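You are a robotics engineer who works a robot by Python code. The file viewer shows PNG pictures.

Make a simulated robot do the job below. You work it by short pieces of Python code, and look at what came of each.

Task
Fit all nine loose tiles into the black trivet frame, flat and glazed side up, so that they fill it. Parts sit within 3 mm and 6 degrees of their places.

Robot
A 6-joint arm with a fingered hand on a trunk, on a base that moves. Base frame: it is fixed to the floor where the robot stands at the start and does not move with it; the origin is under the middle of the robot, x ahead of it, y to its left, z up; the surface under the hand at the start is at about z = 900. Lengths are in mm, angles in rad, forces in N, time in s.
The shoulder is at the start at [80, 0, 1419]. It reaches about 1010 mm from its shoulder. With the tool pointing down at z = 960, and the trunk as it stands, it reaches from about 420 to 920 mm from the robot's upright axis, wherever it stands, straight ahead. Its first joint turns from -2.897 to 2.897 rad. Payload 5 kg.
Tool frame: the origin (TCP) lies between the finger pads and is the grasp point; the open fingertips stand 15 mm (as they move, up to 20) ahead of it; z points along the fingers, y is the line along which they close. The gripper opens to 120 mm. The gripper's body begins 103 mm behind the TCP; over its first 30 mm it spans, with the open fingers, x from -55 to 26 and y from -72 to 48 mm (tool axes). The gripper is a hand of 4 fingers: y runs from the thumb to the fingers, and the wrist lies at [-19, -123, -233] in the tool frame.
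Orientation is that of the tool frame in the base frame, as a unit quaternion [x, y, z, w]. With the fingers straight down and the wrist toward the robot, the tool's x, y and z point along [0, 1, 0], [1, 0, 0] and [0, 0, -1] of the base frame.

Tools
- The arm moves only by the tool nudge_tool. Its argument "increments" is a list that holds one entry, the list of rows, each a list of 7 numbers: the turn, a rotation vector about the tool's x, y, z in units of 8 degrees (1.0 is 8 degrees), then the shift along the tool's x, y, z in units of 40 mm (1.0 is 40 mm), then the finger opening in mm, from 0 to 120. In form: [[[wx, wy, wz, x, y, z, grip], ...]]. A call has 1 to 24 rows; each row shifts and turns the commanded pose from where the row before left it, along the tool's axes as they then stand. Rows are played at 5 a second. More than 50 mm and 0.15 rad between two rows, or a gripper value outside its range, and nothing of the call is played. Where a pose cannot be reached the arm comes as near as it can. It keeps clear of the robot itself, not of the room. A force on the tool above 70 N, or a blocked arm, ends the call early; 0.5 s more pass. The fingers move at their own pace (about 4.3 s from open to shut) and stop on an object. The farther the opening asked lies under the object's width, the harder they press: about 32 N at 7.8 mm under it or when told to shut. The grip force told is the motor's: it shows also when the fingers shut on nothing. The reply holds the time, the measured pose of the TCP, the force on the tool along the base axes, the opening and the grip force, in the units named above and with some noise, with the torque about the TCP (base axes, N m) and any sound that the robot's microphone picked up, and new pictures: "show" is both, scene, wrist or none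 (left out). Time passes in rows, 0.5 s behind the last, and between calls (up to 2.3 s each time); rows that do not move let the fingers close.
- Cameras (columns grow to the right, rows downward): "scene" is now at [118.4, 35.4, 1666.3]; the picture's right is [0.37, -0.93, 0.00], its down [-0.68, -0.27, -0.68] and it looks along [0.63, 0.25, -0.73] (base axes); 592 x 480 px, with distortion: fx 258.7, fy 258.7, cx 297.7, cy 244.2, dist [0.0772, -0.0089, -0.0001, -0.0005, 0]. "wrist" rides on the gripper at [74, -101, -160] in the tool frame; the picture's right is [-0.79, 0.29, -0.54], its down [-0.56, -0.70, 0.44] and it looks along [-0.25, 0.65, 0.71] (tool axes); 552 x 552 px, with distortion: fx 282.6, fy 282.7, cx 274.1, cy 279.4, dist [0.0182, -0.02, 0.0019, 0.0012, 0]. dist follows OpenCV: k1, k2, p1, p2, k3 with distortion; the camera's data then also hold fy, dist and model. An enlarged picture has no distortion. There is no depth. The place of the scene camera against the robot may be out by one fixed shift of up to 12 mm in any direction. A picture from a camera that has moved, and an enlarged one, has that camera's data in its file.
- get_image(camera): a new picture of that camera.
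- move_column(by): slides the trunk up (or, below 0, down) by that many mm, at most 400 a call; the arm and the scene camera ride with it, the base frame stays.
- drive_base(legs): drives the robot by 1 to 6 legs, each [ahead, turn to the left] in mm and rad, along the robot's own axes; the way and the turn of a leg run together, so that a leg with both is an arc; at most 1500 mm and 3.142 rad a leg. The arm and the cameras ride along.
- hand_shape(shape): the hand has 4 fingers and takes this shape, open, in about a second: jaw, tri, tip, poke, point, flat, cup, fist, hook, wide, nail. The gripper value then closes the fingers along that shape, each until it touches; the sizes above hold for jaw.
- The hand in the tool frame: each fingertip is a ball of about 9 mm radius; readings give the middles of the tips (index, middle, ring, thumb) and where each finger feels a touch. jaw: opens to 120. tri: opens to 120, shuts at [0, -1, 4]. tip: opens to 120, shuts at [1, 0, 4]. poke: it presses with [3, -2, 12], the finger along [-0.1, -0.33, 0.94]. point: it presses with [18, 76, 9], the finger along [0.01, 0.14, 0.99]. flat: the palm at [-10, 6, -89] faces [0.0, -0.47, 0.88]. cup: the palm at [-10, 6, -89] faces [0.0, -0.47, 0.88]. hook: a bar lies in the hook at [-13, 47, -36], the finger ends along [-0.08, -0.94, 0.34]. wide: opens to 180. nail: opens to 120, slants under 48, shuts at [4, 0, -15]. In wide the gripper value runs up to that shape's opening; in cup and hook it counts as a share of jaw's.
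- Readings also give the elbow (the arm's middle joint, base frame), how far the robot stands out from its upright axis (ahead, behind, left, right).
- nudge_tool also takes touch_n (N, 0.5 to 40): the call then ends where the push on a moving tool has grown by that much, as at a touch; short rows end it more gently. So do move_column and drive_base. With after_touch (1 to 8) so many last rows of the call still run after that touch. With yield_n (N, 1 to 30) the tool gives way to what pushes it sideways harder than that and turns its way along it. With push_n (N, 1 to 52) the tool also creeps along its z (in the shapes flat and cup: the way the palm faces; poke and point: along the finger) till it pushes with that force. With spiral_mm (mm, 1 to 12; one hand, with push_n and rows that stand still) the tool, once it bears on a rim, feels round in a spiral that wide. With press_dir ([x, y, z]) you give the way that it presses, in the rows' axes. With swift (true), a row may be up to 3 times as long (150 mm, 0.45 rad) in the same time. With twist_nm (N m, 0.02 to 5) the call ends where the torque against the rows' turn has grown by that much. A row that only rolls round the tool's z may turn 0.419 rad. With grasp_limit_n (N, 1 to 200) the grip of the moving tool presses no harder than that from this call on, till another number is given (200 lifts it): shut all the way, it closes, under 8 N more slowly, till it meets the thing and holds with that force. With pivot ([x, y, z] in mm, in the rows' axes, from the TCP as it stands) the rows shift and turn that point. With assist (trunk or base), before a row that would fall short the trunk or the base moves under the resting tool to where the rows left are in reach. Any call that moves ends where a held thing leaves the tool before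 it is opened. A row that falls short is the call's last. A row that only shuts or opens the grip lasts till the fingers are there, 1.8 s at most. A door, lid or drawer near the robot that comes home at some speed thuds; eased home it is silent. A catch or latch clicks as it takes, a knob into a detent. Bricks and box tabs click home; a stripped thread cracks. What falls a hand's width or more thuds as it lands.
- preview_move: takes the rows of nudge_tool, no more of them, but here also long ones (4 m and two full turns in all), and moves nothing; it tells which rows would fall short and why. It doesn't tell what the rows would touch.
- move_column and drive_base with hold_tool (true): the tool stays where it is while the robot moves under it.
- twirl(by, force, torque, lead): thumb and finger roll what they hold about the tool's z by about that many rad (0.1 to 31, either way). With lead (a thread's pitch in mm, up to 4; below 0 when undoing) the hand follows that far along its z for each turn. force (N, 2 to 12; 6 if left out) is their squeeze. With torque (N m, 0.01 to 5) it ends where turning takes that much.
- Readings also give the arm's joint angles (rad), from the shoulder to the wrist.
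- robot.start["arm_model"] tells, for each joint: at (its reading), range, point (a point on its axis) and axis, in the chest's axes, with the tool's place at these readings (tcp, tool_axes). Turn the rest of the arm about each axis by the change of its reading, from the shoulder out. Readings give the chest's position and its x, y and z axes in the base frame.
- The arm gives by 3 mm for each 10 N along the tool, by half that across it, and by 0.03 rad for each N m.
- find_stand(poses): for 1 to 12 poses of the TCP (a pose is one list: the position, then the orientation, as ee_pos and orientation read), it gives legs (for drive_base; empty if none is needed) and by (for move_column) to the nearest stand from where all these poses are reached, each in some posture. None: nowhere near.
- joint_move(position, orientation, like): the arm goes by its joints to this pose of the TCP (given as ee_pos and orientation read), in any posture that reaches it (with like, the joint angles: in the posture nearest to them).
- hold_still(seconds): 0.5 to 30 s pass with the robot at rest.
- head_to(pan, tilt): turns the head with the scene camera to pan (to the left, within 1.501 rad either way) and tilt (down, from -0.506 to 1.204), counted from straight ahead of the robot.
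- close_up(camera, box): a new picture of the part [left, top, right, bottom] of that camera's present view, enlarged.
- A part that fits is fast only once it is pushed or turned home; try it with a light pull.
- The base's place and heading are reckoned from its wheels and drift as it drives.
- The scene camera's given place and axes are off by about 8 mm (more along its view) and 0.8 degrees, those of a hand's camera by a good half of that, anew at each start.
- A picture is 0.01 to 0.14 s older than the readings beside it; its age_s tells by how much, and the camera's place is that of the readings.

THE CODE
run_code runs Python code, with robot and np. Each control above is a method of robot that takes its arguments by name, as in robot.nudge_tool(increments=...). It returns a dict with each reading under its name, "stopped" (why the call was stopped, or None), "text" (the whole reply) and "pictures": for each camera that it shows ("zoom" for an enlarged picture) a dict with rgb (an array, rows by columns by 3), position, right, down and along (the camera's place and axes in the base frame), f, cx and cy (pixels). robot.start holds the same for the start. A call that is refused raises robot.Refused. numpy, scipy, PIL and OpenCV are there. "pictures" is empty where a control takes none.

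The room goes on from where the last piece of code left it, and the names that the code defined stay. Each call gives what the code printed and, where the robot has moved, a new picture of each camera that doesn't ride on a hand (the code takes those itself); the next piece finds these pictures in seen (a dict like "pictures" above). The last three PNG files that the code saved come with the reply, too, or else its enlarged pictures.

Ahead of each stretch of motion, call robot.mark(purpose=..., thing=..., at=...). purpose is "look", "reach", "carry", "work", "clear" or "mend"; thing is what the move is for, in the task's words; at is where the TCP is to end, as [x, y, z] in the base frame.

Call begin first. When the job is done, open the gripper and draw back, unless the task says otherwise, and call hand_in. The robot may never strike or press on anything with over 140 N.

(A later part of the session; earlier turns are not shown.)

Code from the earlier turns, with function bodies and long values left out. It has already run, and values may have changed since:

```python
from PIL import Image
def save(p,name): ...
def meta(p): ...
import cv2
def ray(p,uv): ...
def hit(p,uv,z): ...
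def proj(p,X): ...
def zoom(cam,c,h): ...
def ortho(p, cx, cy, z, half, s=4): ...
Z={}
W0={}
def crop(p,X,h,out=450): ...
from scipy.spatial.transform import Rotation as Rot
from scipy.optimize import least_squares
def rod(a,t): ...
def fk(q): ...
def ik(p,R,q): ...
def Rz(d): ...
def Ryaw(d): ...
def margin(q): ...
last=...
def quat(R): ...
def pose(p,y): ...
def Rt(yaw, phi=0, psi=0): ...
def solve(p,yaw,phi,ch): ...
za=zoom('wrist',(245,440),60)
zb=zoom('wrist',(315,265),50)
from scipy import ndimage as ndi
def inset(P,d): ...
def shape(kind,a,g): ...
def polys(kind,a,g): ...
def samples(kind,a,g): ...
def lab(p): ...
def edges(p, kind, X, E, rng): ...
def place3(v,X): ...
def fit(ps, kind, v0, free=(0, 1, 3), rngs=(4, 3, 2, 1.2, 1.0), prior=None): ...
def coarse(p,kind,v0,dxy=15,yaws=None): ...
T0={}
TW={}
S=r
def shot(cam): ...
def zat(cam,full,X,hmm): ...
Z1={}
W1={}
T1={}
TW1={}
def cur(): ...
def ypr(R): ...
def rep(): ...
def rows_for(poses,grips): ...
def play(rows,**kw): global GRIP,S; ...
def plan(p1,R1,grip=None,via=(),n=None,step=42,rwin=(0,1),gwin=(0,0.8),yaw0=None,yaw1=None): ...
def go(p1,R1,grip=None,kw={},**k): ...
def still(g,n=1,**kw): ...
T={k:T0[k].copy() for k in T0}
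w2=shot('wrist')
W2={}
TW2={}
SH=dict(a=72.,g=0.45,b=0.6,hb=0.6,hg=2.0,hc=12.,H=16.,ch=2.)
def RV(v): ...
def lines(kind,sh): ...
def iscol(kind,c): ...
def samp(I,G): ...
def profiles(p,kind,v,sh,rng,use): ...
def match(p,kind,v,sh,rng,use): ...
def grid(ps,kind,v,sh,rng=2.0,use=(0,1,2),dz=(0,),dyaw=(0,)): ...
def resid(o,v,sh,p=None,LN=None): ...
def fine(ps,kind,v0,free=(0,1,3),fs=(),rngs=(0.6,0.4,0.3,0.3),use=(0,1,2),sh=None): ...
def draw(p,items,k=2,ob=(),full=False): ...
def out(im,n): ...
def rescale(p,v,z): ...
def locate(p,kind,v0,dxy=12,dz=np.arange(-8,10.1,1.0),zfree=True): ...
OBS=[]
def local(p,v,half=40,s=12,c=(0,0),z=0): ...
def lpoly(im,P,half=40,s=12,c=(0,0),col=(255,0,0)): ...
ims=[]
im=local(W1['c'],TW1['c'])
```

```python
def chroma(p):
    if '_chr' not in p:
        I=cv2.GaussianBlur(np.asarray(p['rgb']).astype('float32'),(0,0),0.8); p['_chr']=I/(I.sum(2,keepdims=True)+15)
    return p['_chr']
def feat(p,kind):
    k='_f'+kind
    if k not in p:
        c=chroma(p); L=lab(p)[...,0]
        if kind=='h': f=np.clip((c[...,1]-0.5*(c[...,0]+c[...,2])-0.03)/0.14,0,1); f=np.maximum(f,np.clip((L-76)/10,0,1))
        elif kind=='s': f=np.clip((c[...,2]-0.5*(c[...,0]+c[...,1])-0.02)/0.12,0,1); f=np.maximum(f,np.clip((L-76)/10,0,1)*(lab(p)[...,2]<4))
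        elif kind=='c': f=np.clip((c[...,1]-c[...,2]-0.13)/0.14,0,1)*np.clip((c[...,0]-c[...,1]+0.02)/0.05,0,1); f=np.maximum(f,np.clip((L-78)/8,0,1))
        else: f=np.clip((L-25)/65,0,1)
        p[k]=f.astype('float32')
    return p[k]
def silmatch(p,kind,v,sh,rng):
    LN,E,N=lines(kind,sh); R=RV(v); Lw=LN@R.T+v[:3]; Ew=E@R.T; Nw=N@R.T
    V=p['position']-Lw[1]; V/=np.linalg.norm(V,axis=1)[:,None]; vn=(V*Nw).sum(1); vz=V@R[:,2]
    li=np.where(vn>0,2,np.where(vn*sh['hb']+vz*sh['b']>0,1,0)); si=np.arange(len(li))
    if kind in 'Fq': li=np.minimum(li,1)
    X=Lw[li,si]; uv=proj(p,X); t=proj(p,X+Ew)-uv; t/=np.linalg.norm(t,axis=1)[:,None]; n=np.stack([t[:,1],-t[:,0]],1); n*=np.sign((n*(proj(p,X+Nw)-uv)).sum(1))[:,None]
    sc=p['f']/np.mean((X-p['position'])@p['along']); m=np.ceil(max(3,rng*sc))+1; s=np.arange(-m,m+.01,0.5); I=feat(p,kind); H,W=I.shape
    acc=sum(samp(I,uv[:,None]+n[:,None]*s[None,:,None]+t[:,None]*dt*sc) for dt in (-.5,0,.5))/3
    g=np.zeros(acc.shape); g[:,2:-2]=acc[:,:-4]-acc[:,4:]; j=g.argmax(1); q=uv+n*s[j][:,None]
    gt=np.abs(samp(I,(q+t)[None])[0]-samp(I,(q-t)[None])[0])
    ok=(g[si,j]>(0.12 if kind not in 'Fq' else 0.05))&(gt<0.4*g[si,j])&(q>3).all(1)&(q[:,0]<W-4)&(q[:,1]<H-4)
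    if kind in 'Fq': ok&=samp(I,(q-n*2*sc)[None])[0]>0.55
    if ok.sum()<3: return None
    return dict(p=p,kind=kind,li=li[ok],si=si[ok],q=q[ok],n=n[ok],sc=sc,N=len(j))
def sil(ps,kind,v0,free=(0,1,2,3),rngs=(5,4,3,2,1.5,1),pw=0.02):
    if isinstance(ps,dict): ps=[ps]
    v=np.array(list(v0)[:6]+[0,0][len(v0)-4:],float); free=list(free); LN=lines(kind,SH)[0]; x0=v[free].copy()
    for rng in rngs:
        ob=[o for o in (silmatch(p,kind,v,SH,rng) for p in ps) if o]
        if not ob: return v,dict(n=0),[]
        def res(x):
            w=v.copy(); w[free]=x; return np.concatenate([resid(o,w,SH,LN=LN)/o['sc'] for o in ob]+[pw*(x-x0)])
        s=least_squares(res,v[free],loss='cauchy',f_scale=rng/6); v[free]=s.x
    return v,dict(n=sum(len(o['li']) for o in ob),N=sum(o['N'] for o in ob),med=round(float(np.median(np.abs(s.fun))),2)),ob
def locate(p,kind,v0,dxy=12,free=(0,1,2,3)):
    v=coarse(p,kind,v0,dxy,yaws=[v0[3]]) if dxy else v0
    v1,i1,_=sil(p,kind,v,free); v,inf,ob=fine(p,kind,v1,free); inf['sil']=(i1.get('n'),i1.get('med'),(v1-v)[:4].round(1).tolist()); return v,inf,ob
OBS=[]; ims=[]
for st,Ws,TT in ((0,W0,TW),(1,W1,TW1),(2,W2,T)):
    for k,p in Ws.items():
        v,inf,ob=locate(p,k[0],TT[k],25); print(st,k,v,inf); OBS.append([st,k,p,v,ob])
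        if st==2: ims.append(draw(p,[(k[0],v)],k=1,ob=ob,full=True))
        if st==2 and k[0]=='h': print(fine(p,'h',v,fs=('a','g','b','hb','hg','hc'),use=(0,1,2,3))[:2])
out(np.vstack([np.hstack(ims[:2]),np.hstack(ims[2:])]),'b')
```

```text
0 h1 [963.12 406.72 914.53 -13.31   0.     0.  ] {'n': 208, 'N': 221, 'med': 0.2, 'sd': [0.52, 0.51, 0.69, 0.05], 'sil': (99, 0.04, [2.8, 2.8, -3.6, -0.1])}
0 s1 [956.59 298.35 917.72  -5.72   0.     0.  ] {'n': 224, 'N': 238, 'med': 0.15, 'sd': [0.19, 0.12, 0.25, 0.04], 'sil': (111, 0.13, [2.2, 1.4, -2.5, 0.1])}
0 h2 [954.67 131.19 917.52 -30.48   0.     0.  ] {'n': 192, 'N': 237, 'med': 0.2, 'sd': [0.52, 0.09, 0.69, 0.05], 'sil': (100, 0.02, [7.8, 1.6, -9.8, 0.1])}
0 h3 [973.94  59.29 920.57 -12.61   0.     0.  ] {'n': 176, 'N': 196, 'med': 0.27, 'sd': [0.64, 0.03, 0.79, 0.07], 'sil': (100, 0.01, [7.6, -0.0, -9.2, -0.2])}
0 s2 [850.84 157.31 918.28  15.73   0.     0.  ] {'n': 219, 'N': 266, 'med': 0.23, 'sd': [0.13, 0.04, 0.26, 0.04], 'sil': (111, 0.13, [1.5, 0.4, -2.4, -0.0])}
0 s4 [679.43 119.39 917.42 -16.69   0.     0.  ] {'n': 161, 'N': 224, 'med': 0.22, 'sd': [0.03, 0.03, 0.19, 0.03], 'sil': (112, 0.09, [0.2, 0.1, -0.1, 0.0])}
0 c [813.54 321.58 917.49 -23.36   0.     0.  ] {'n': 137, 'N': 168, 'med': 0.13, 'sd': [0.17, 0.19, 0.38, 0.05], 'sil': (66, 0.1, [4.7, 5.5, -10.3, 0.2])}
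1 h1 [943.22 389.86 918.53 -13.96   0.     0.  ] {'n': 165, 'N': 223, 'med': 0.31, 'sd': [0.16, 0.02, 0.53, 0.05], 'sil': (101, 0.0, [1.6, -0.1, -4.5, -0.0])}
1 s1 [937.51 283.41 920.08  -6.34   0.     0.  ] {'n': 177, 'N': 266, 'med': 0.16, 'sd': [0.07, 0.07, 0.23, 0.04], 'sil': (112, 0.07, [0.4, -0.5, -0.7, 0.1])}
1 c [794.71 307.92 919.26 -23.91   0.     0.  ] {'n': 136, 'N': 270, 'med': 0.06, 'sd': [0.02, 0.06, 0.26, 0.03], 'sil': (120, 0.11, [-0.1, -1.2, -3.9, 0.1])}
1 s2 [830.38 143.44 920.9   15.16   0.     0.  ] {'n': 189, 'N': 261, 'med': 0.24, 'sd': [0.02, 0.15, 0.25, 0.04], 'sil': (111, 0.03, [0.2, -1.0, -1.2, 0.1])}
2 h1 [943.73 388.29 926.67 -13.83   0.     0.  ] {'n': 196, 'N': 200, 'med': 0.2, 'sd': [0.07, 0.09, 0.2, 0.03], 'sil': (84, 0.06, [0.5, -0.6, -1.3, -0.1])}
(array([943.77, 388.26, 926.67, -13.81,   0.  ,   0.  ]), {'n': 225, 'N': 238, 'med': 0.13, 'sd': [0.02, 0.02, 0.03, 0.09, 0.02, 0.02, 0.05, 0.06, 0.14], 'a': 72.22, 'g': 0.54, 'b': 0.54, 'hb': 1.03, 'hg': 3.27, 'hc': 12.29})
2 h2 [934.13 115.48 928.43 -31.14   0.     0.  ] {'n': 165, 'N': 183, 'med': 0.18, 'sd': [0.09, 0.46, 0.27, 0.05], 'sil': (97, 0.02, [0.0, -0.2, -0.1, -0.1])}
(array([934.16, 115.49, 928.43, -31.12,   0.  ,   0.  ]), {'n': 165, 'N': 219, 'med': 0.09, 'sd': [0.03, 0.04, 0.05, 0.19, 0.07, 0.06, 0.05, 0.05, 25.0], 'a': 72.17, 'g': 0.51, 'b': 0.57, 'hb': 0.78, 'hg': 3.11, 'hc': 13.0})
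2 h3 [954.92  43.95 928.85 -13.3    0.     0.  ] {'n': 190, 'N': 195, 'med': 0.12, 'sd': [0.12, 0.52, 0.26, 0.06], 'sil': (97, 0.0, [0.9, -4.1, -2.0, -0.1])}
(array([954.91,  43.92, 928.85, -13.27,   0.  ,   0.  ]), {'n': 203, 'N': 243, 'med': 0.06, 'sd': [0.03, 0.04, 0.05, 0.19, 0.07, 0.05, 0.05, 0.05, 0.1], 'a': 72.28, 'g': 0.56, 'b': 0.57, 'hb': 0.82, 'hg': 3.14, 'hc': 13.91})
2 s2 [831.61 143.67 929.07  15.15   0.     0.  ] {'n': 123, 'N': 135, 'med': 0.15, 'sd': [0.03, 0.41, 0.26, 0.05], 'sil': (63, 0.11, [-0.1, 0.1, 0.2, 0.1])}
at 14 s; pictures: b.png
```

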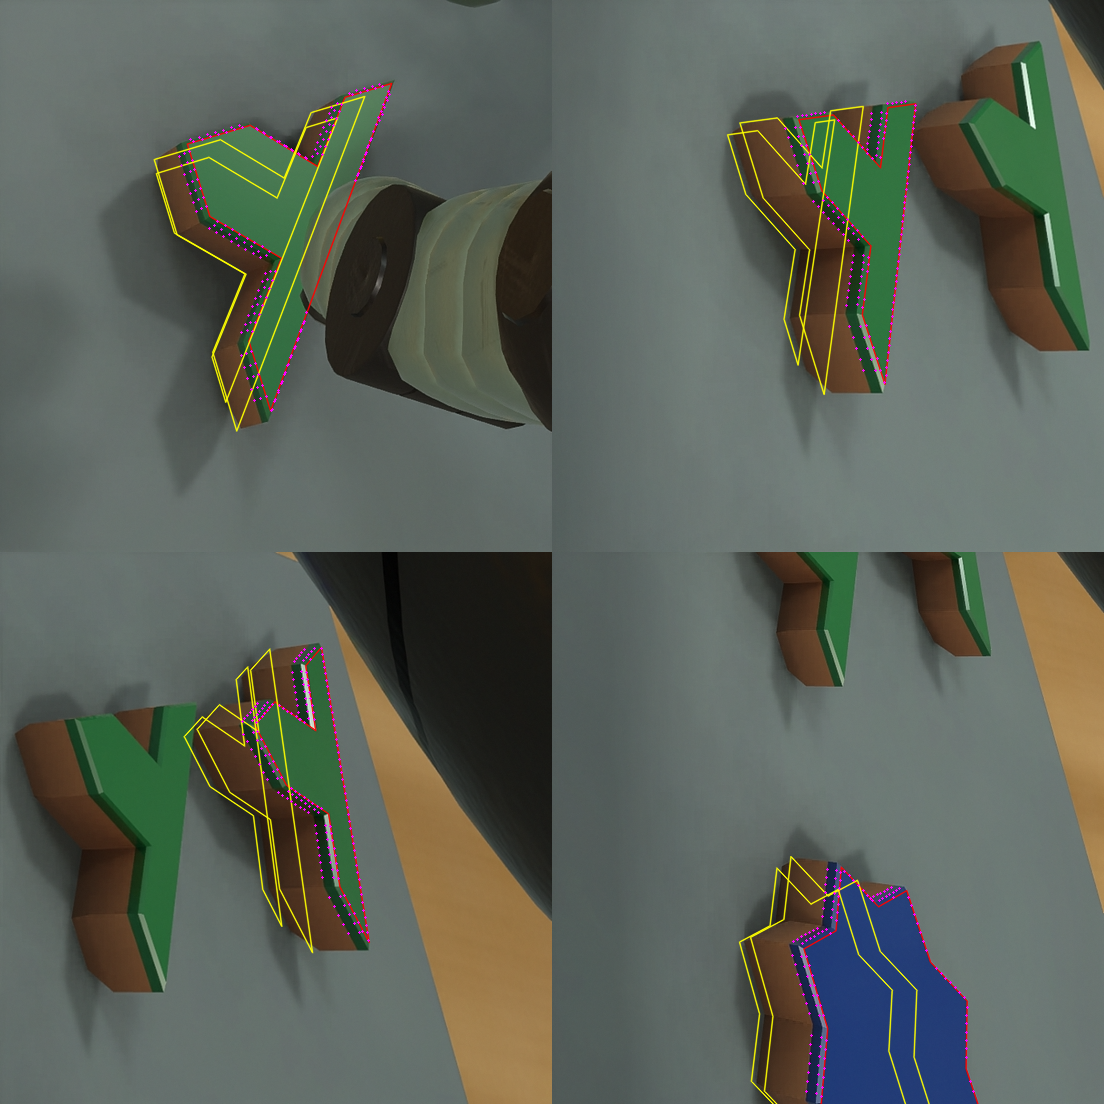

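```python
SH.update(g=0.5,b=0.58,hb=0.82,hg=3.1,hc=12.2,H=16.4)
sc2=shot('scene'); Z2={k:zat('scene',sc2,T[k],110 if k=='F' else 55) for k in ['s1','c','h4','s4','s2','h3','F']}
OBS=[]
for cam,st,Ws,TT in (('wrist',0,W0,TW),('wrist',1,W1,TW1),('wrist',2,W2,T),('scene',0,Z,T0),('scene',1,Z1,T1),('scene',2,Z2,T)):
    for k,p in Ws.items():
        if cam=='scene' and st==1 and k=='h2': continue
        v,inf,ob=locate(p,k[0],TT[k],25,free=(0,1,2,3) if cam=='wrist' or k=='F' else (0,1,3))
        if cam=='scene': print(cam,st,k,v[:4],inf['n'],inf['med'])
        OBS.append(dict(cam=cam,st=st,k=k,o=ob[0],v=v))
def camR(p): 
    U,_,Vt=np.linalg.svd(np.stack([p['right'],p['down'],p['along']],1)); return U@Vt
def corr(p,c,e=None):
    raw=p.get('raw') or (np.array(p['position'],float),camR(p)); pos,R=raw
    pos=pos+R@c[:3]; R=R@Rot.from_rotvec(np.radians(c[3:6])).as_matrix()
    if e is not None: pos=pos+e[:3]; R=Rot.from_rotvec(np.radians(e[3:6])).as_matrix()@R
    return dict(p,position=pos,right=R[:,0],down=R[:,1],along=R[:,2],raw=raw)
from scipy.sparse import lil_matrix
def bundle(OBS,PAR=None,extra=None,sig=(0.4,0.06),fixa=None):
    P=dict(PAR or {}); pri={}
    P.setdefault('wrist',np.zeros(6)); pri['wrist']=(0,np.array([3,3,4,.4,.4,.4]))
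    P.setdefault('scene',np.zeros(6)); pri['scene']=(0,np.array([9,9,12,.7,.7,.7]))
    P.setdefault('sh',np.array([SH[k] for k in ('a','g','b','hb','hg')])); pri['sh']=(np.array([fixa or 71,.5,.6,.8,3.]),np.array([.001 if fixa else 5,.3,.3,.3,.3]))
    P.setdefault('z',np.array([922.])); P.setdefault('zF',np.array([920.])); P.setdefault('drift',np.array([-19,-12,-0.3]))
    for d in OBS:
        P.setdefault(d['k'],np.array(d['v'])[[0,1,3]]+(P['drift'] if d['st']==0 else 0))
        e=(d['cam'],d['st']); P.setdefault(e,np.zeros(6)); pri[e]=(0,np.array([sig[0]]*3+[sig[1]]*3))
        d['o']['p'].setdefault('raw',(np.array(d['o']['p']['position'],float),camR(d['o']['p'])))
    keys=list(P); off=np.cumsum([0]+[len(P[k]) for k in keys]); sl={k:slice(off[i],off[i+1]) for i,k in enumerate(keys)}; x=np.concatenate([P[k] for k in keys]).astype(float)
    def zk(d): return 'zF' if d['k'][0]=='F' or '@' in d['k'] else 'z'
    def one(d,x):
        p=corr(d['o']['p'],x[sl[d['cam']]],x[sl[(d['cam'],d['st'])]]); t=x[sl[d['k']]]; v=np.array([t[0],t[1],x[sl[zk(d)]][0],t[2],0,0])
        if d['st']==0:
            dr=x[sl['drift']]; v[:3]=Rz(-dr[2])@(v[:3]-[830,300,0])+[830-dr[0],300-dr[1],0]; v[3]-=dr[2]
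        return resid(d['o'],v,dict(SH,**dict(zip(('a','g','b','hb','hg'),x[sl['sh']]))),p)
    for it in range(9):
        Hh=np.eye(len(x))*1e-9; g=np.zeros(len(x)); meds=[]
        for d in OBS:
            idx=np.concatenate([np.arange(len(x))[sl[k]] for k in (d['cam'],(d['cam'],d['st']),d['k'],zk(d),'sh')+(('drift',) if d['st']==0 else ())])
            r=one(d,x); J=np.zeros((len(r),len(idx)))
            for j,i in enumerate(idx): y=x.copy(); y[i]+=1e-4; J[:,j]=(one(d,y)-r)/1e-4
            w=1/(1+(r/(50 if it<2 else 2 if it<4 else 0.5))**2)/(1.0 if d['cam']=='wrist' else 2.0)**2
            Hh[np.ix_(idx,idx)]+=J.T@(J*w[:,None]); g[idx]+=J.T@(w*r); meds.append(np.median(np.abs(r)))
        for k,(m,s) in pri.items():
            i=np.arange(len(x))[sl[k]]; Hh[i,i]+=1/s**2; g[i]+=(x[i]-m)/s**2
        if extra:
            f=lambda x: np.array(extra({k:x[sl[k]] for k in keys})); r=f(x); J=np.stack([(f(x+1e-4*e)-r)/1e-4 for e in np.eye(len(x))],1); Hh+=J.T@J; g+=J.T@r
        x-=np.linalg.solve(Hh,g)
    sd=np.sqrt(np.diag(np.linalg.inv(Hh)))
    return {k:x[sl[k]] for k in keys},{k:sd[sl[k]] for k in keys},np.array(meds)
PAR,SD,meds=bundle(OBS)
for k in PAR: print(k,PAR[k],SD[k])
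print(meds)
```

```text
scene 0 h1 [962.55 407.28 918.   -13.99] 168 0.32
scene 0 s1 [956.48 301.4  918.    -6.33] 204 0.25
scene 0 h2 [951.55 135.57 918.   -31.35] 152 0.24
scene 0 h3 [971.72  64.51 918.   -13.01] 200 0.35
scene 0 c [816.3  325.2  918.   -23.91] 173 0.22
scene 0 s2 [851.01 161.96 918.    15.24] 175 0.38
scene 0 s3 [700.84 379.87 918.    -7.35] 165 0.22
scene 0 h4 [674.1  234.63 918.   -23.13] 134 0.12
scene 0 s4 [681.87 124.85 918.   -17.1 ] 179 0.28
scene 0 F [862.18 647.7  912.75 -17.08] 398 0.33
scene 1 F [847.06 635.72 911.15 -17.43] 434 0.48
scene 1 h1 [945.86 396.7  918.   -14.18] 185 0.42
scene 1 s2 [832.83 152.74 918.    14.87] 161 0.19
scene 1 h3 [953.61  55.45 918.   -13.23] 173 0.4
scene 1 s4 [663.23 116.87 918.   -17.29] 182 0.3
scene 2 s1 [940.41 291.46 918.    -6.59] 173 0.36
scene 2 c [799.91 316.05 918.   -23.94] 194 0.33
scene 2 h4 [657.35 226.57 918.   -23.24] 148 0.23
scene 2 s4 [664.77 117.4  918.   -17.48] 151 0.19
scene 2 s2 [833.93 153.2  918.    14.9 ] 140 0.23
scene 2 h3 [954.22  56.18 918.   -13.16] 168 0.42
scene 2 F [849.38 635.98 909.16 -17.44] 427 0.49
wrist [ 4.09  1.82  2.63 -0.19 -0.04  0.46] [2.42 2.36 3.   0.15 0.12 0.19]
scene [-0.06  0.34  7.5   0.13  0.68 -0.24] [3.64 2.84 3.58 0.05 0.19 0.2 ]
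sh [69.73  0.49  0.54  0.81  3.02] [0.17 0.01 0.01 0.02 0.03]
z [933.26] [3.38]
zF [930.03] [3.42]
drift [-13.35  -0.67  -0.49] [1.79 1.44 0.05]
h1 [940.27 387.34 -14.31] [2.08 2.05 0.27]
('wrist', 0) [-0.12 -0.08  0.58  0.02  0.02 -0.01] [0.37 0.37 0.32 0.04 0.04 0.05]
s1 [934.3  284.45  -6.72] [2.06 2.05 0.27]
h2 [929.11 122.78 -31.49] [2.25 2.12 0.28]
h3 [948.68  53.07 -13.65] [2.4  2.14 0.27]
s2 [829.91 149.73  14.77] [2.24 2.24 0.27]
s4 [663.52 115.63 -17.62] [2.42 2.65 0.27]
c [796.4  309.13 -24.3 ] [2.13 2.26 0.27]
('wrist', 1) [ 0.47  0.13 -0.45  0.03 -0.02  0.06] [0.36 0.35 0.31 0.04 0.05 0.04]
('wrist', 2) [-0.35 -0.05 -0.13 -0.05  0.02 -0.06] [0.37 0.37 0.39 0.04 0.04 0.04]
('scene', 0) [ 0.12  0.08  0.06  0.   -0.04  0.02] [0.37 0.37 0.36 0.04 0.04 0.05]
s3 [683.48 363.28  -7.75] [2.24 2.55 0.48]
h4 [656.66 222.65 -23.56] [2.28 2.63 0.35]
F [840.8  618.84 -17.46] [2.56 2.3  0.27]
('scene', 1) [ 0.65 -0.06 -0.6  -0.    0.01 -0.  ] [0.34 0.36 0.33 0.04 0.04 0.04]
('scene', 2) [-0.76 -0.02  0.53 -0.01  0.03 -0.02] [0.34 0.36 0.33 0.04 0.04 0.04]
[0.12 0.13 2.63 0.16 0.09 0.09 0.12 0.19 0.25 0.19 0.16 0.18 0.11 0.14 0.14 0.35 0.24 0.22 0.3  0.24 0.16 0.12 0.09 0.18 0.38 0.33 0.43 0.11 0.3  0.24 0.17
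 0.33 0.1  0.28 0.12 0.25 0.38]
at 14 s; pictures: 068_zoom.png, 069_zoom.png, 070_zoom.png
```

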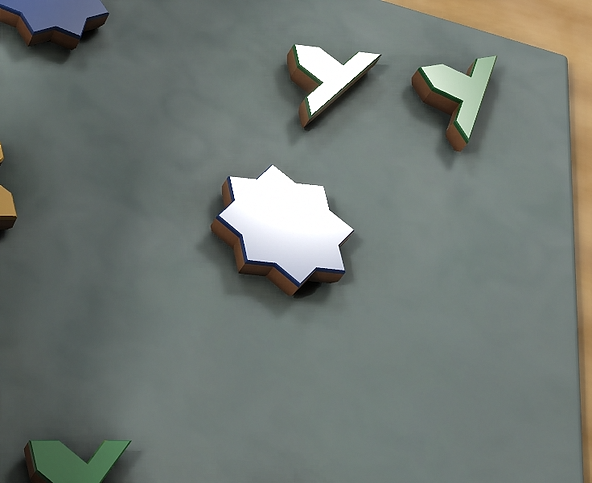

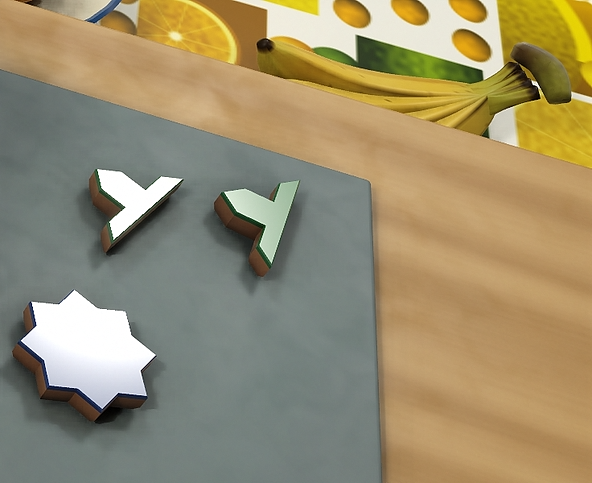

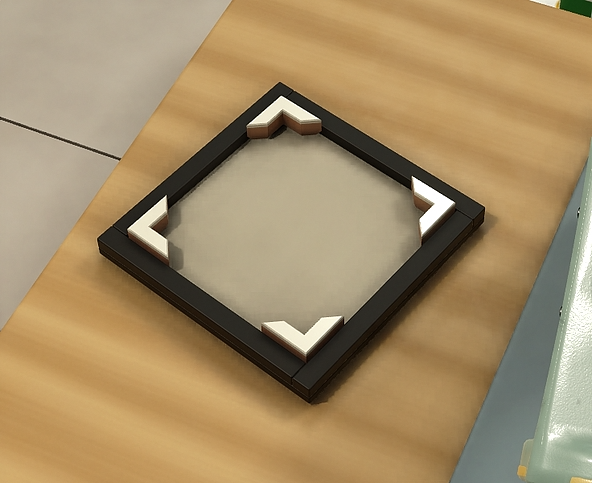

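```python
SH.update(a=70.,g=0.5,b=0.55,hb=0.8,hg=3.0,hc=12.,H=16.); A_=70.
def tipsW(St):
    R=Rot.from_quat(St['orientation']).as_matrix(); return np.array(St['fingertips'])[[0,3]]@R.T+St['ee_pos']
def ballpts(p,c,r=9):
    d=c-p['position']; L=np.linalg.norm(d); d/=L; e1=np.cross(d,[0,0,1.]); e1/=np.linalg.norm(e1); e2=np.cross(d,e1); t=np.linspace(0,2*np.pi,60)[:,None]
    return proj(p,c+r/np.sqrt(1-(r/L)**2)*(np.cos(t)*e1+np.sin(t)*e2))
def dball(im,p,c,k=1,col=(255,0,0),r=9):
    cv2.polylines(im,[np.round(((ballpts(p,c,r)+.5)*k-.5)*16).astype('int32')],True,col,1,cv2.LINE_AA,shift=4); return im
S0=dict(ee_pos=[713.5,7.3,1205.2],orientation=[0.707,0.707,0,0.001],fingertips=[[0.0,64.1,5.1],[0,0,0],[0,0,0],[0.3,-70.6,1.2]])
tw=tipsW(S); zi=zat('wrist',w2,tw[0],20); zt=zat('wrist',w2,tw[1],20)
FB=[(zb,tipsW(S0)[0]),(za,tipsW(S0)[1]),(zi,tw[0]),(zt,tw[1])]
ims=[dball(dball(draw(p,[],1),p,c),corr(p,PAR['wrist']),c,col=(0,255,255)) for p,c in FB]
out(np.vstack([np.hstack(ims[:2]),np.hstack(ims[2:])]),'a')
```

```text
at 14 s; pictures: a.png
```

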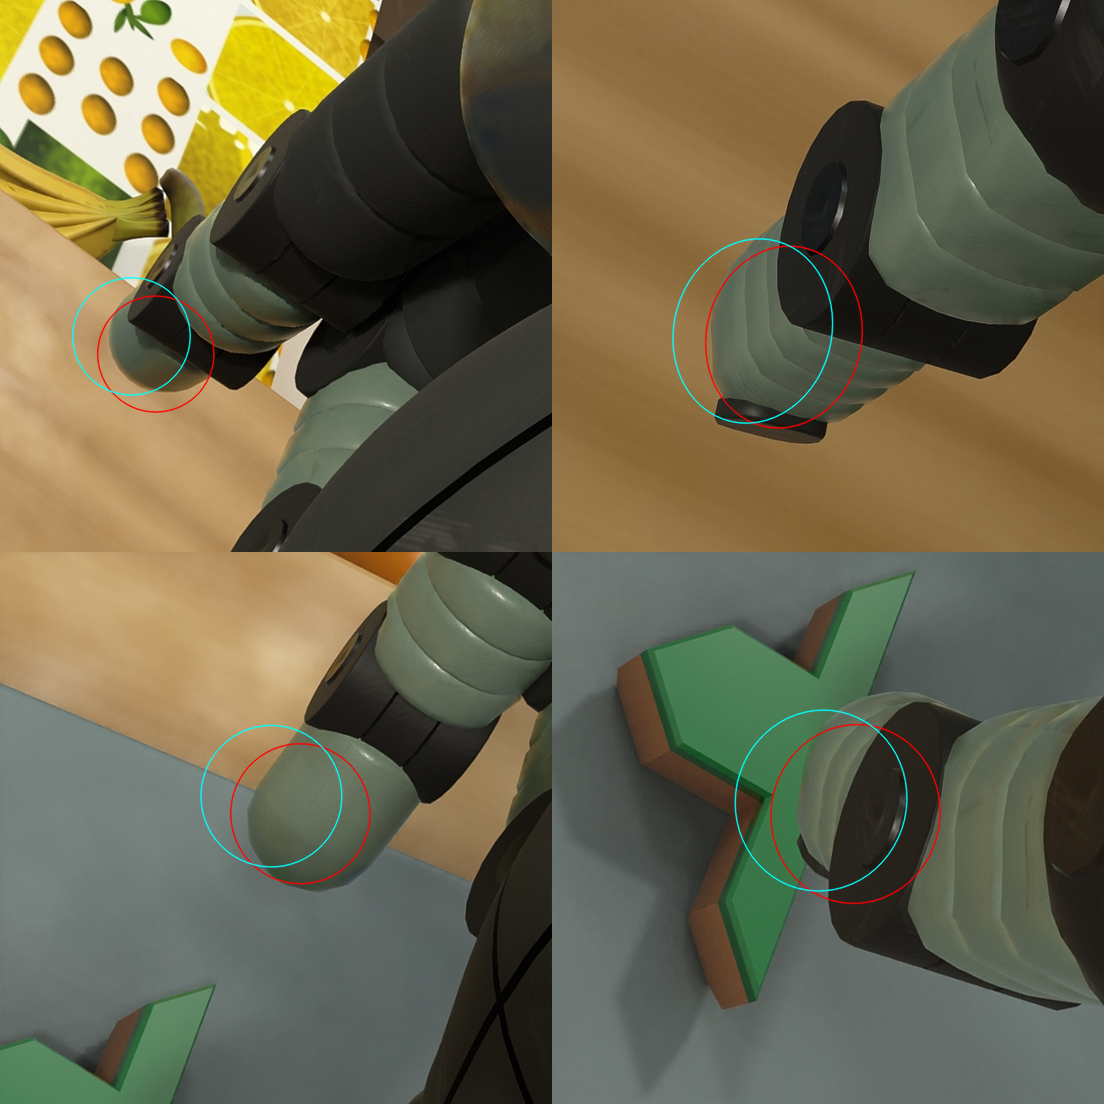

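```python
_tc=(cur()[0]+[0,0,-3]-w2['position'])@camR(w2)
def tipcon(P):
    c=P['wrist']; t=(_tc-c[:3])@Rot.from_rotvec(np.radians(c[3:])).as_matrix()
    return list(((t[:2]/t[2]-_tc[:2]/_tc[2])*_tc[2]-[0.9,-0.3])/0.8)
def tv(k,P=None):
    P=P or PAR; t=P[k]; return np.array([t[0],t[1],P['zF' if k[0]=='F' or '@' in k else 'z'][0],t[2],0,0])
def rematch():
    for d in OBS:
        p=corr(d['o']['p'],PAR[d['cam']],PAR[(d['cam'],d['st'])]); v=tv(d['k'])
        if d['st']==0:
            dr=PAR['drift']; v[:3]=Rz(-dr[2])@(v[:3]-[830,300,0])+[830-dr[0],300-dr[1],0]; v[3]-=dr[2]
        v,inf,ob=locate(p,d['k'][0],v,0,free=(0,1,3))
        if ob: d['o']=ob[0]; d['v']=v
PAR,SD,meds=bundle(OBS,PAR,tipcon); rematch(); PAR,SD,meds=bundle(OBS,PAR,tipcon,fixa=70)
for k in PAR: print(k,PAR[k],SD[k])
print(meds)
v,inf,ob=locate(corr(W2['h1'],PAR['wrist']),'h',tv('h1'),0); print(v,inf)
```

```text
wrist [-0.19  0.93  5.02 -0.15  0.    0.45] [0.81 1.09 2.8  0.15 0.12 0.19]
scene [-2.84  0.71  9.37  0.1   0.69 -0.25] [3.12 1.63 2.45 0.05 0.18 0.19]
sh [70.    0.51  0.51  0.82  3.05] [0.   0.01 0.01 0.02 0.03]
z [928.68] [2.4]
zF [925.61] [2.44]
drift [-14.22  -2.5   -0.48] [1.72 1.19 0.05]
h1 [942.16 389.88 -14.28] [1.4  1.33 0.26]
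('wrist', 0) [-0.08 -0.15  0.59  0.05 -0.02  0.  ] [0.37 0.37 0.29 0.04 0.04 0.05]
s1 [936.2  286.62  -6.71] [1.46 1.33 0.26]
h2 [931.03 124.37 -31.46] [1.82 1.34 0.27]
h3 [950.69  54.43 -13.64] [2.03 1.34 0.27]
s2 [831.44 151.4   14.76] [1.74 1.43 0.26]
s4 [664.51 117.13 -17.6 ] [1.84 1.85 0.26]
c [797.88 311.51 -24.26] [1.44 1.48 0.27]
('wrist', 1) [ 0.59  0.24 -0.31 -0.04 -0.03  0.04] [0.35 0.34 0.27 0.04 0.05 0.04]
('wrist', 2) [-0.51 -0.1  -0.27 -0.    0.05 -0.05] [0.35 0.34 0.28 0.04 0.04 0.04]
('scene', 0) [ 0.08  0.15  0.13  0.02 -0.04  0.03] [0.37 0.37 0.36 0.04 0.04 0.05]
s3 [684.41 365.76  -7.64] [1.43 1.79 0.47]
h4 [657.58 224.59 -23.56] [1.58 1.86 0.34]
F [842.03 622.07 -17.4 ] [1.84 1.42 0.27]
('scene', 1) [ 0.68 -0.12 -0.65 -0.01  0.01 -0.  ] [0.34 0.36 0.32 0.04 0.04 0.04]
('scene', 2) [-0.76 -0.02  0.51 -0.01  0.03 -0.02] [0.34 0.35 0.32 0.04 0.04 0.04]
[0.12 0.13 0.09 0.28 0.16 0.23 1.97 0.18 0.19 0.18 0.15 0.23 0.14 0.15 0.17 0.28 0.21 0.23 0.3  0.28 0.17 0.1  0.11 0.17 0.44 0.35 0.41 0.1  0.34 0.23 0.19
 0.34 0.1  0.16 0.09 0.26 0.44]
[943.02 389.95 928.78 -14.28   0.     0.  ] {'n': 201, 'N': 202, 'med': 0.17, 'sd': [0.06, 0.08, 0.18, 0.03], 'sil': (84, 0.01, [0.1, -0.1, 0.1, -0.1])}
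at 14 s; pictures: none, as the robot has not moved
```

```python
gp=v[:3]+Rz(v[3])@[0.7,20.5,-0.8]; print(gp)
robot.mark(purpose='reach',thing='half-cross tile',at=gp.tolist())
go(gp,Ryaw(v[3]),32,via=[gp+[0,0,35]],n=8,kw=dict(touch_n=5))
STN=2
def look(items,cam='wrist',add=True,free=(0,1,2,3),dxy=0,hmm=None):
    # items: (key, kind, guess); pictures only, nothing moves
    global STN,last
    STN+=1; full=shot(cam); fc=corr(full,PAR[cam]); zs=[zat(cam,fc,g[:3]+RV(g)@([0,12,0] if kind=='h' else [0,0,0]),hmm or (105 if kind=='F' else 45)) for k,kind,g in items]
    pos=np.mean([p['position'] for p in zs+[full]],0); R=Rot.from_matrix([camR(p) for p in zs+[full]]).mean().as_matrix(); res={'full':fc}
    for (k,kind,g),p in zip(items,zs):
        p['raw']=(pos,R); p=corr(p,PAR[cam]); v,inf,ob=locate(p,kind,g,dxy,free); print(cam,STN,k,v,inf); res[k]=(v,p,ob)
        if add and ob and k!='held' and inf['n']>40 and inf['med']<0.55: OBS.append(dict(cam=cam,st=STN,k=k,o=ob[0],v=v))
    last=res; return res
def showr(res,k,kind,n,extra=(),kk=2): v,p,ob=res[k]; out(draw(p,[(kind,v),*extra],kk,ob=ob),n)
L=look([('h1','h',v)]); showr(L,'h1','h','a'); save(L['full'],'b.png')
vv=L['h1'][0]; print('tips in tile frame',(tipsW(S)-vv[:3])@RV(vv))
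```

```text
[948.75 409.64 927.98]
t 16.9 stop None p [949.3, 408.1, 928.8] ypr [-14.7   -0.18  -0.14] F [-0.4, -0.8, -0.1] w 31.8 0.1 tips [1.2, 25.5, 4.6] [0.2, -25.9, 2.8] q [-0.164, 0.489, 0.0, 1.447, -0.253, -1.337, 0.398] ch [194.0, 334.6, 1418.1]
    {"joints allow a turn about the tool's z of": [1.396, -1.745]}
wrist 3 h1 [943.02 389.95 928.78 -14.28   0.     0.  ] {'n': 0, 'sil': (0, None, [0.0, 0.0, 0.0, 0.0])}
tips in tile frame [[ 27.13  20.14  -4.5 ]
 [-24.28  19.52  -2.86]]
at 17 s; pictures: scene, a.png, b.png
```

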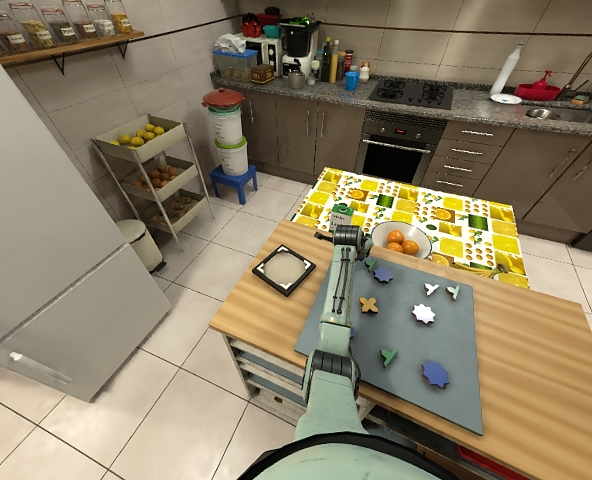

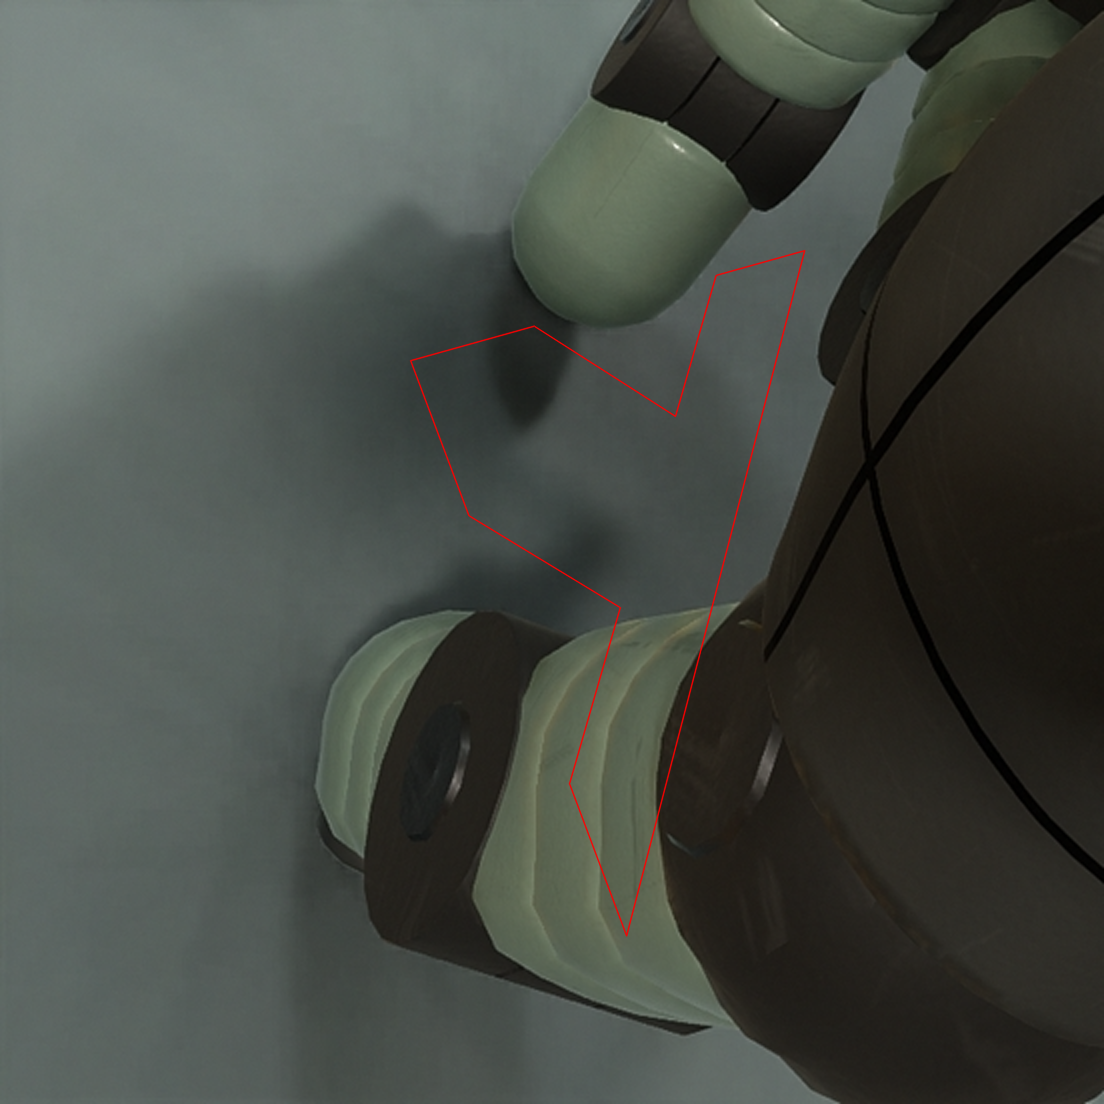

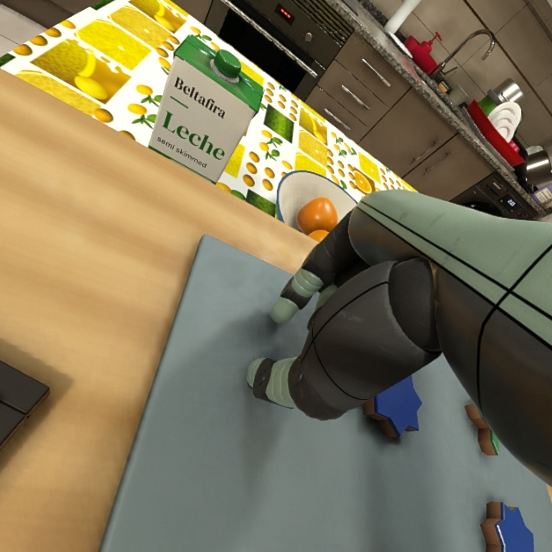

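```python
print(S['text'])
sc3=corr(shot('scene'),PAR['scene']); p=corr(zat('scene',sc3,[940,320,925],70),PAR['scene']); out(draw(p,[('s',tv('s1')),('h',tv('h1')),('c',tv('c'))]),'a'); p3=p
p=corr(zoom('wrist',(385,400),60),PAR['wrist']); out(draw(p,[('s',tv('s1'))]),'b')
```

```text
t: 16.9
ee_pos: [949.3, 408.1, 928.8]
orientation: [0.792, 0.611, 0.0, 0.002]
wrist_force: [-0.4, -0.8, -0.1]
torque: [0.01, 0.01, 0.0]
grip_width: 31.8
gripper_force: 0.1
shape: tip
fingertips: [[1.2, 25.5, 4.6], [-10.4, -5.8, -55.4], [-32.4, -8.0, -66.1], [0.2, -25.9, 2.8]]
joint angles: [-0.164, 0.489, 0.0, 1.447, -0.253, -1.337, 0.398]
elbow: [496.5, 371.4, 1074.8]
joints allow a turn about the tool's z of: [1.396, -1.745]
trunk travel left (down, up): [-698.0, 142.0]
robot x, y, heading: [193.5, 335.9, -0.01]
stands out: [810.0, 296.0, 338.0, 338.0]
chest position: [194.0, 334.6, 1418.1]
chest axes: [[1.0, -0.006, 0.0], [0.006, 1.0, 0.0], [0.0, 0.0, 1.0]]
head pan, tilt: [0.382, 0.82]
at 17 s; pictures: a.png, b.png
```

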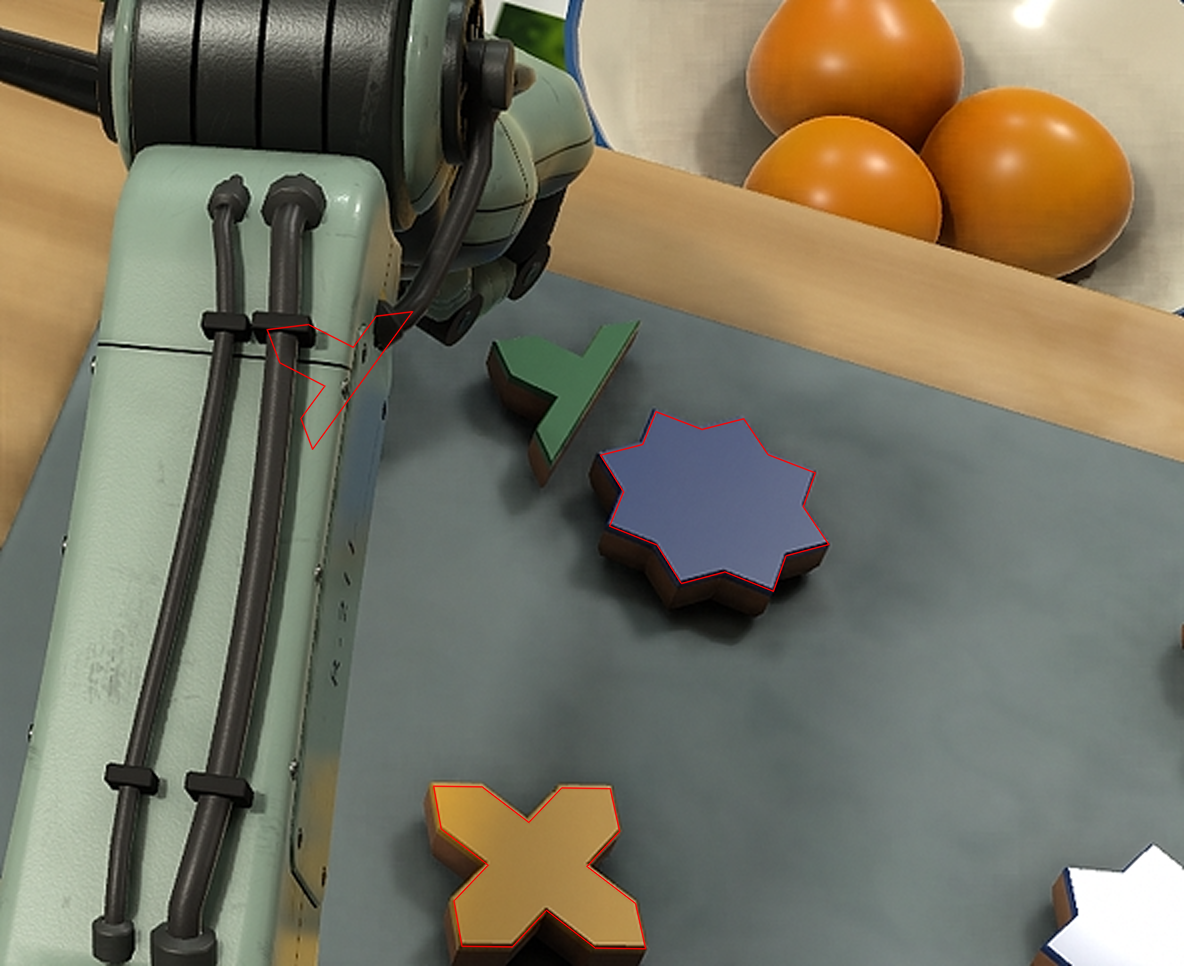

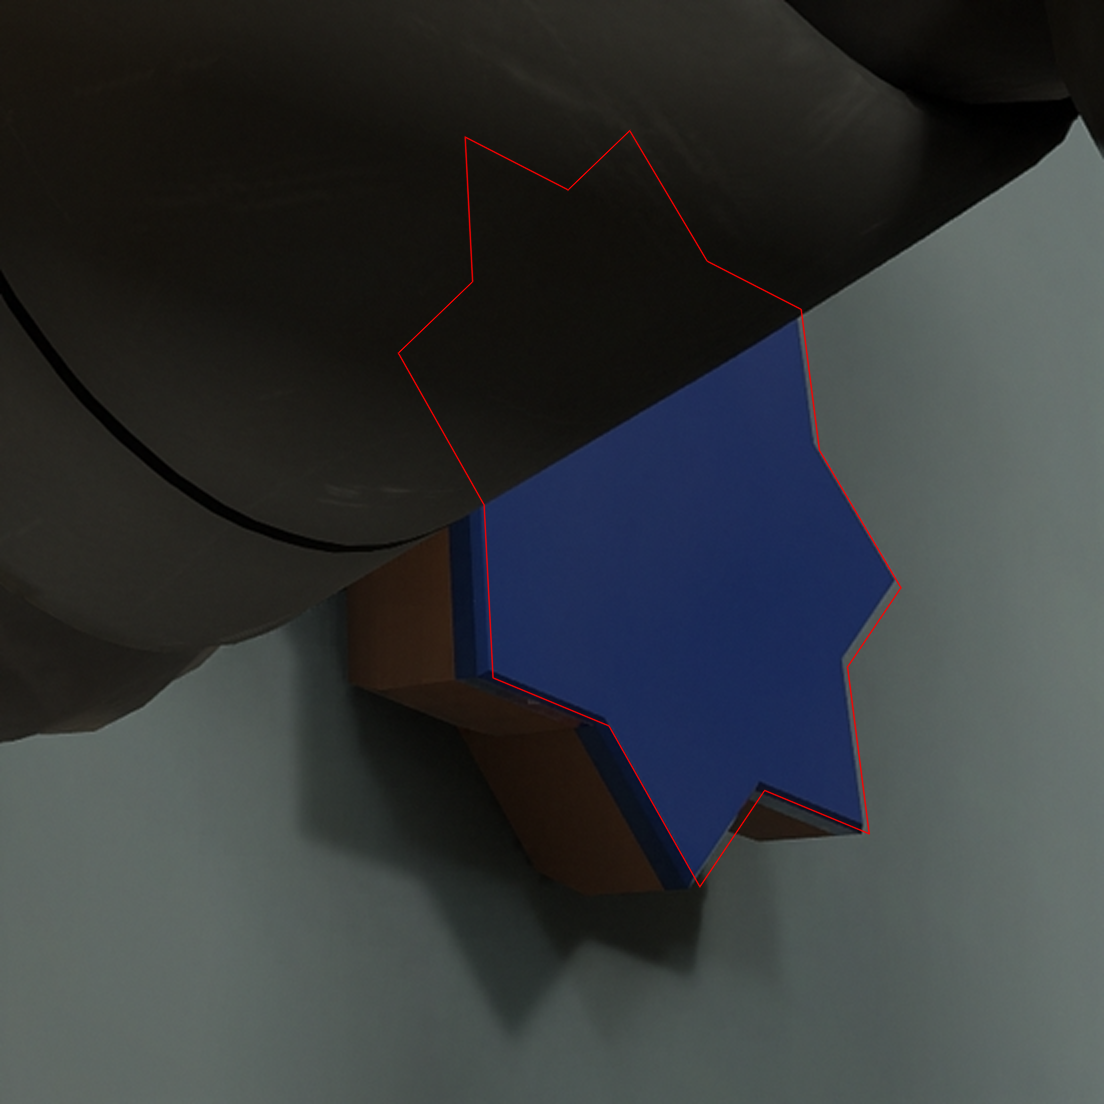

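```python
v=coarse(p3,'h',[950,325,PAR['z'][0],-8],25); v,inf,ob=locate(p3,'h',v,0,free=(0,1,3)); print(v,inf)
print(locate(p3,'s',tv('s1'),0,free=(0,1,3))[0]-tv('s1'))
gp=v[:3]+Rz(v[3])@[0.5,28,0]; print(gp)
robot.mark(purpose='mend',thing='half-cross tile',at=gp.tolist())
go(gp,Ryaw(v[3]),38,n=6,gwin=(0,0.3))
L=look([('h1b','h',v)]); showr(L,'h1b','h','a')
vv=L['h1b'][0]; print('tips in tile frame',(tipsW(S)-vv[:3])@RV(vv))
```

```text
[964.15 324.41 928.68 -13.16   0.     0.  ] {'n': 168, 'N': 194, 'med': 0.2, 'sd': [0.07, 0.04, 0.12], 'sil': (97, 0.03, [0.7, 0.0, 0.0, 0.0])}
[ 0.86  0.44  0.   -0.01  0.    0.  ]
[971.01 351.57 928.68]
t 18.5 stop None p [969.5, 352.5, 930.2] ypr [-13.07   0.34   0.12] F [-0.4, -0.2, 0.5] w 36.8 0.1 tips [0.2, 28.0, 5.2] [0.8, -29.8, 2.6] q [-0.051, 0.529, 0.0, 1.379, -0.164, -1.288, 0.267] ch [194.0, 334.7, 1418.1]
    {"joints allow a turn about the tool's z of": [1.396, -1.571]}
wrist 4 h1b [969.88 319.05 916.65 -12.41   0.     0.  ] {'n': 52, 'N': 68, 'med': 0.35, 'sd': [0.34, 0.35, 0.64, 0.29], 'sil': (50, 0.2, [-0.8, 1.3, 3.1, 2.7])}
tips in tile frame [[ 20.41  32.47   8.19]
 [-37.37  33.74  11.13]]
at 18 s; pictures: scene, a.png
```

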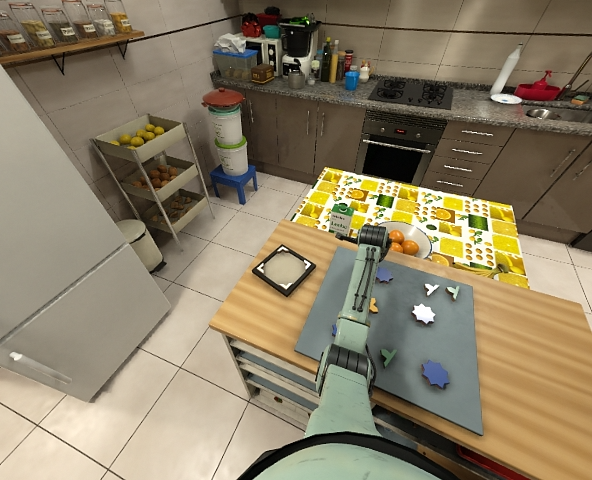

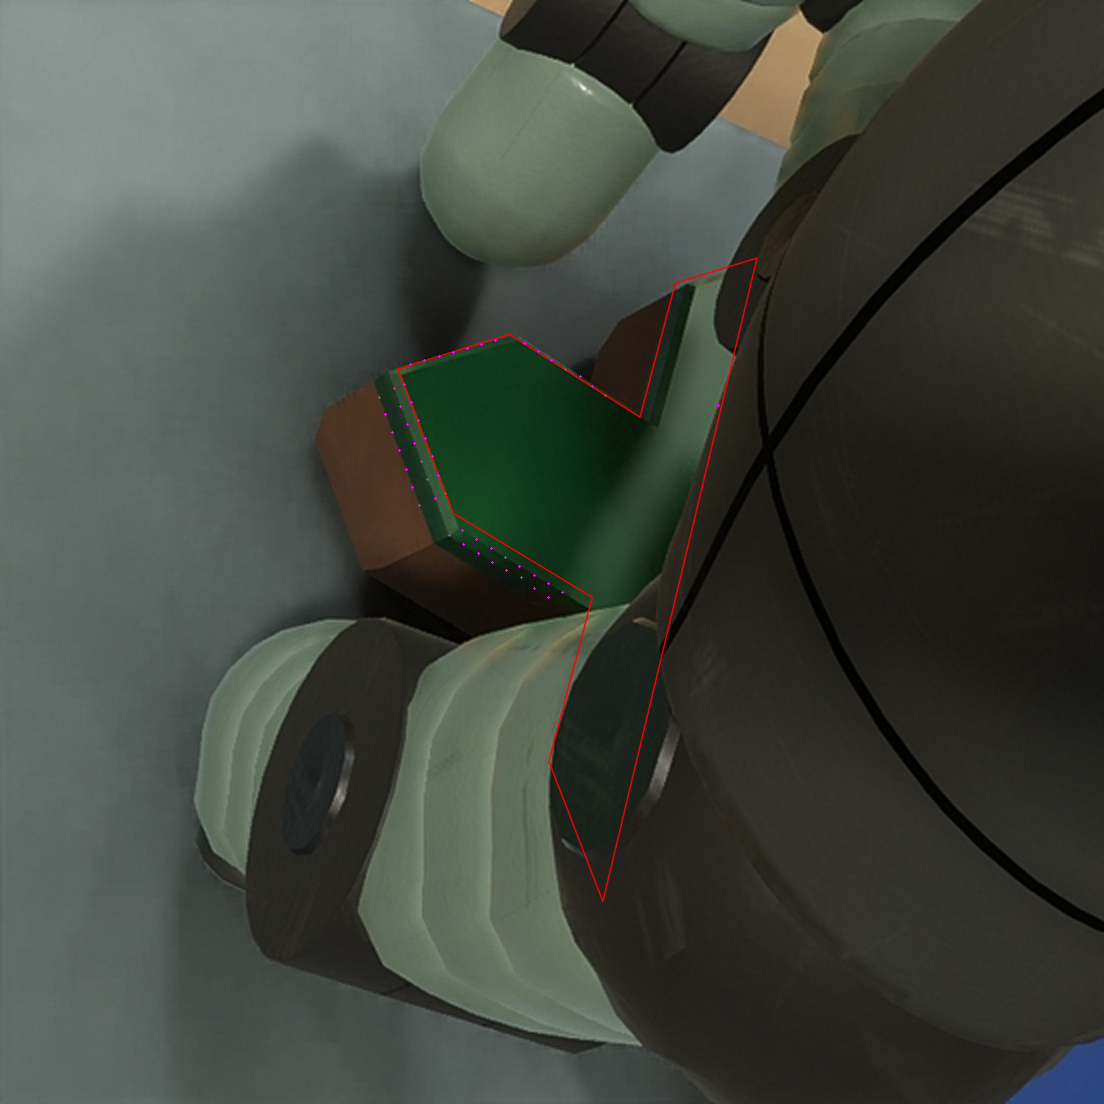

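```python
def iscol(kind,c):
    L,a,b=c[...,0],c[...,1],c[...,2]
    if kind=='h': return (a<-11)|((L>68)&(a<-2)&(b<14))
    if kind=='s': return (b<-10)|((L>72)&(b<4))
    if kind=='c': return ((b>24)&(L>25))|(L>88)
    return L>45
p=L['h1b'][1]; OBS=[d for d in OBS if not (d['k']=='h1b')]
v2,inf,ob=locate(p,'h',v,0,free=(0,1,3)); print(v2,inf)
v3,inf,ob=fine(p,'h',v2,free=(0,1,2,3)); print(v3,inf)
im=draw(p,[('h',v3)],ob=ob,full=True)
for c in tipsW(S): dball(im,p,c,2)
out(im,'a'); out((feat(p,'h')*255).astype('uint8'),'b')
print('tips in tile frame',(tipsW(S)-v3[:3])@RV(v3))
c=chroma(p)
for n,(x,y) in dict(tile=(250,210),tile2=(350,160),idx=(270,90),th=(230,400),mat=(100,100),side=(205,235)).items(): print(n,p['rgb'][y,x],c[y,x],lab(p)[y,x])
```

```text
[962.03 325.75 928.68 -15.99   0.     0.  ] {'n': 63, 'N': 83, 'med': 0.6, 'sd': [0.08, 0.06, 0.22], 'sil': (47, 0.12, [0.0, -0.0, 0.0, 0.1])}
[961.64 326.21 929.47 -15.97   0.     0.  ] {'n': 63, 'N': 83, 'med': 0.59, 'sd': [0.2, 0.27, 0.49, 0.27]}
tips in tile frame [[ 28.25  29.06  -4.64]
 [-29.49  26.73  -1.69]]
tile [15 57 25] [0.14 0.5  0.23] [ 20.47 -22.49  15.33]
tile2 [ 85 102  83] [0.3  0.36 0.29] [ 41.5  -10.66   8.79]
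idx [102 115  95] [0.31 0.35 0.29] [46.68 -9.06  9.45]
th [102 118  95] [0.31 0.36 0.29] [ 47.19 -10.59  10.7 ]
mat [119 131 127] [0.3  0.33 0.32] [53.59 -5.45  0.52]
side [27 47 32] [0.23 0.38 0.26] [ 16.8  -11.3    7.39]
at 18 s; pictures: a.png, b.png
```

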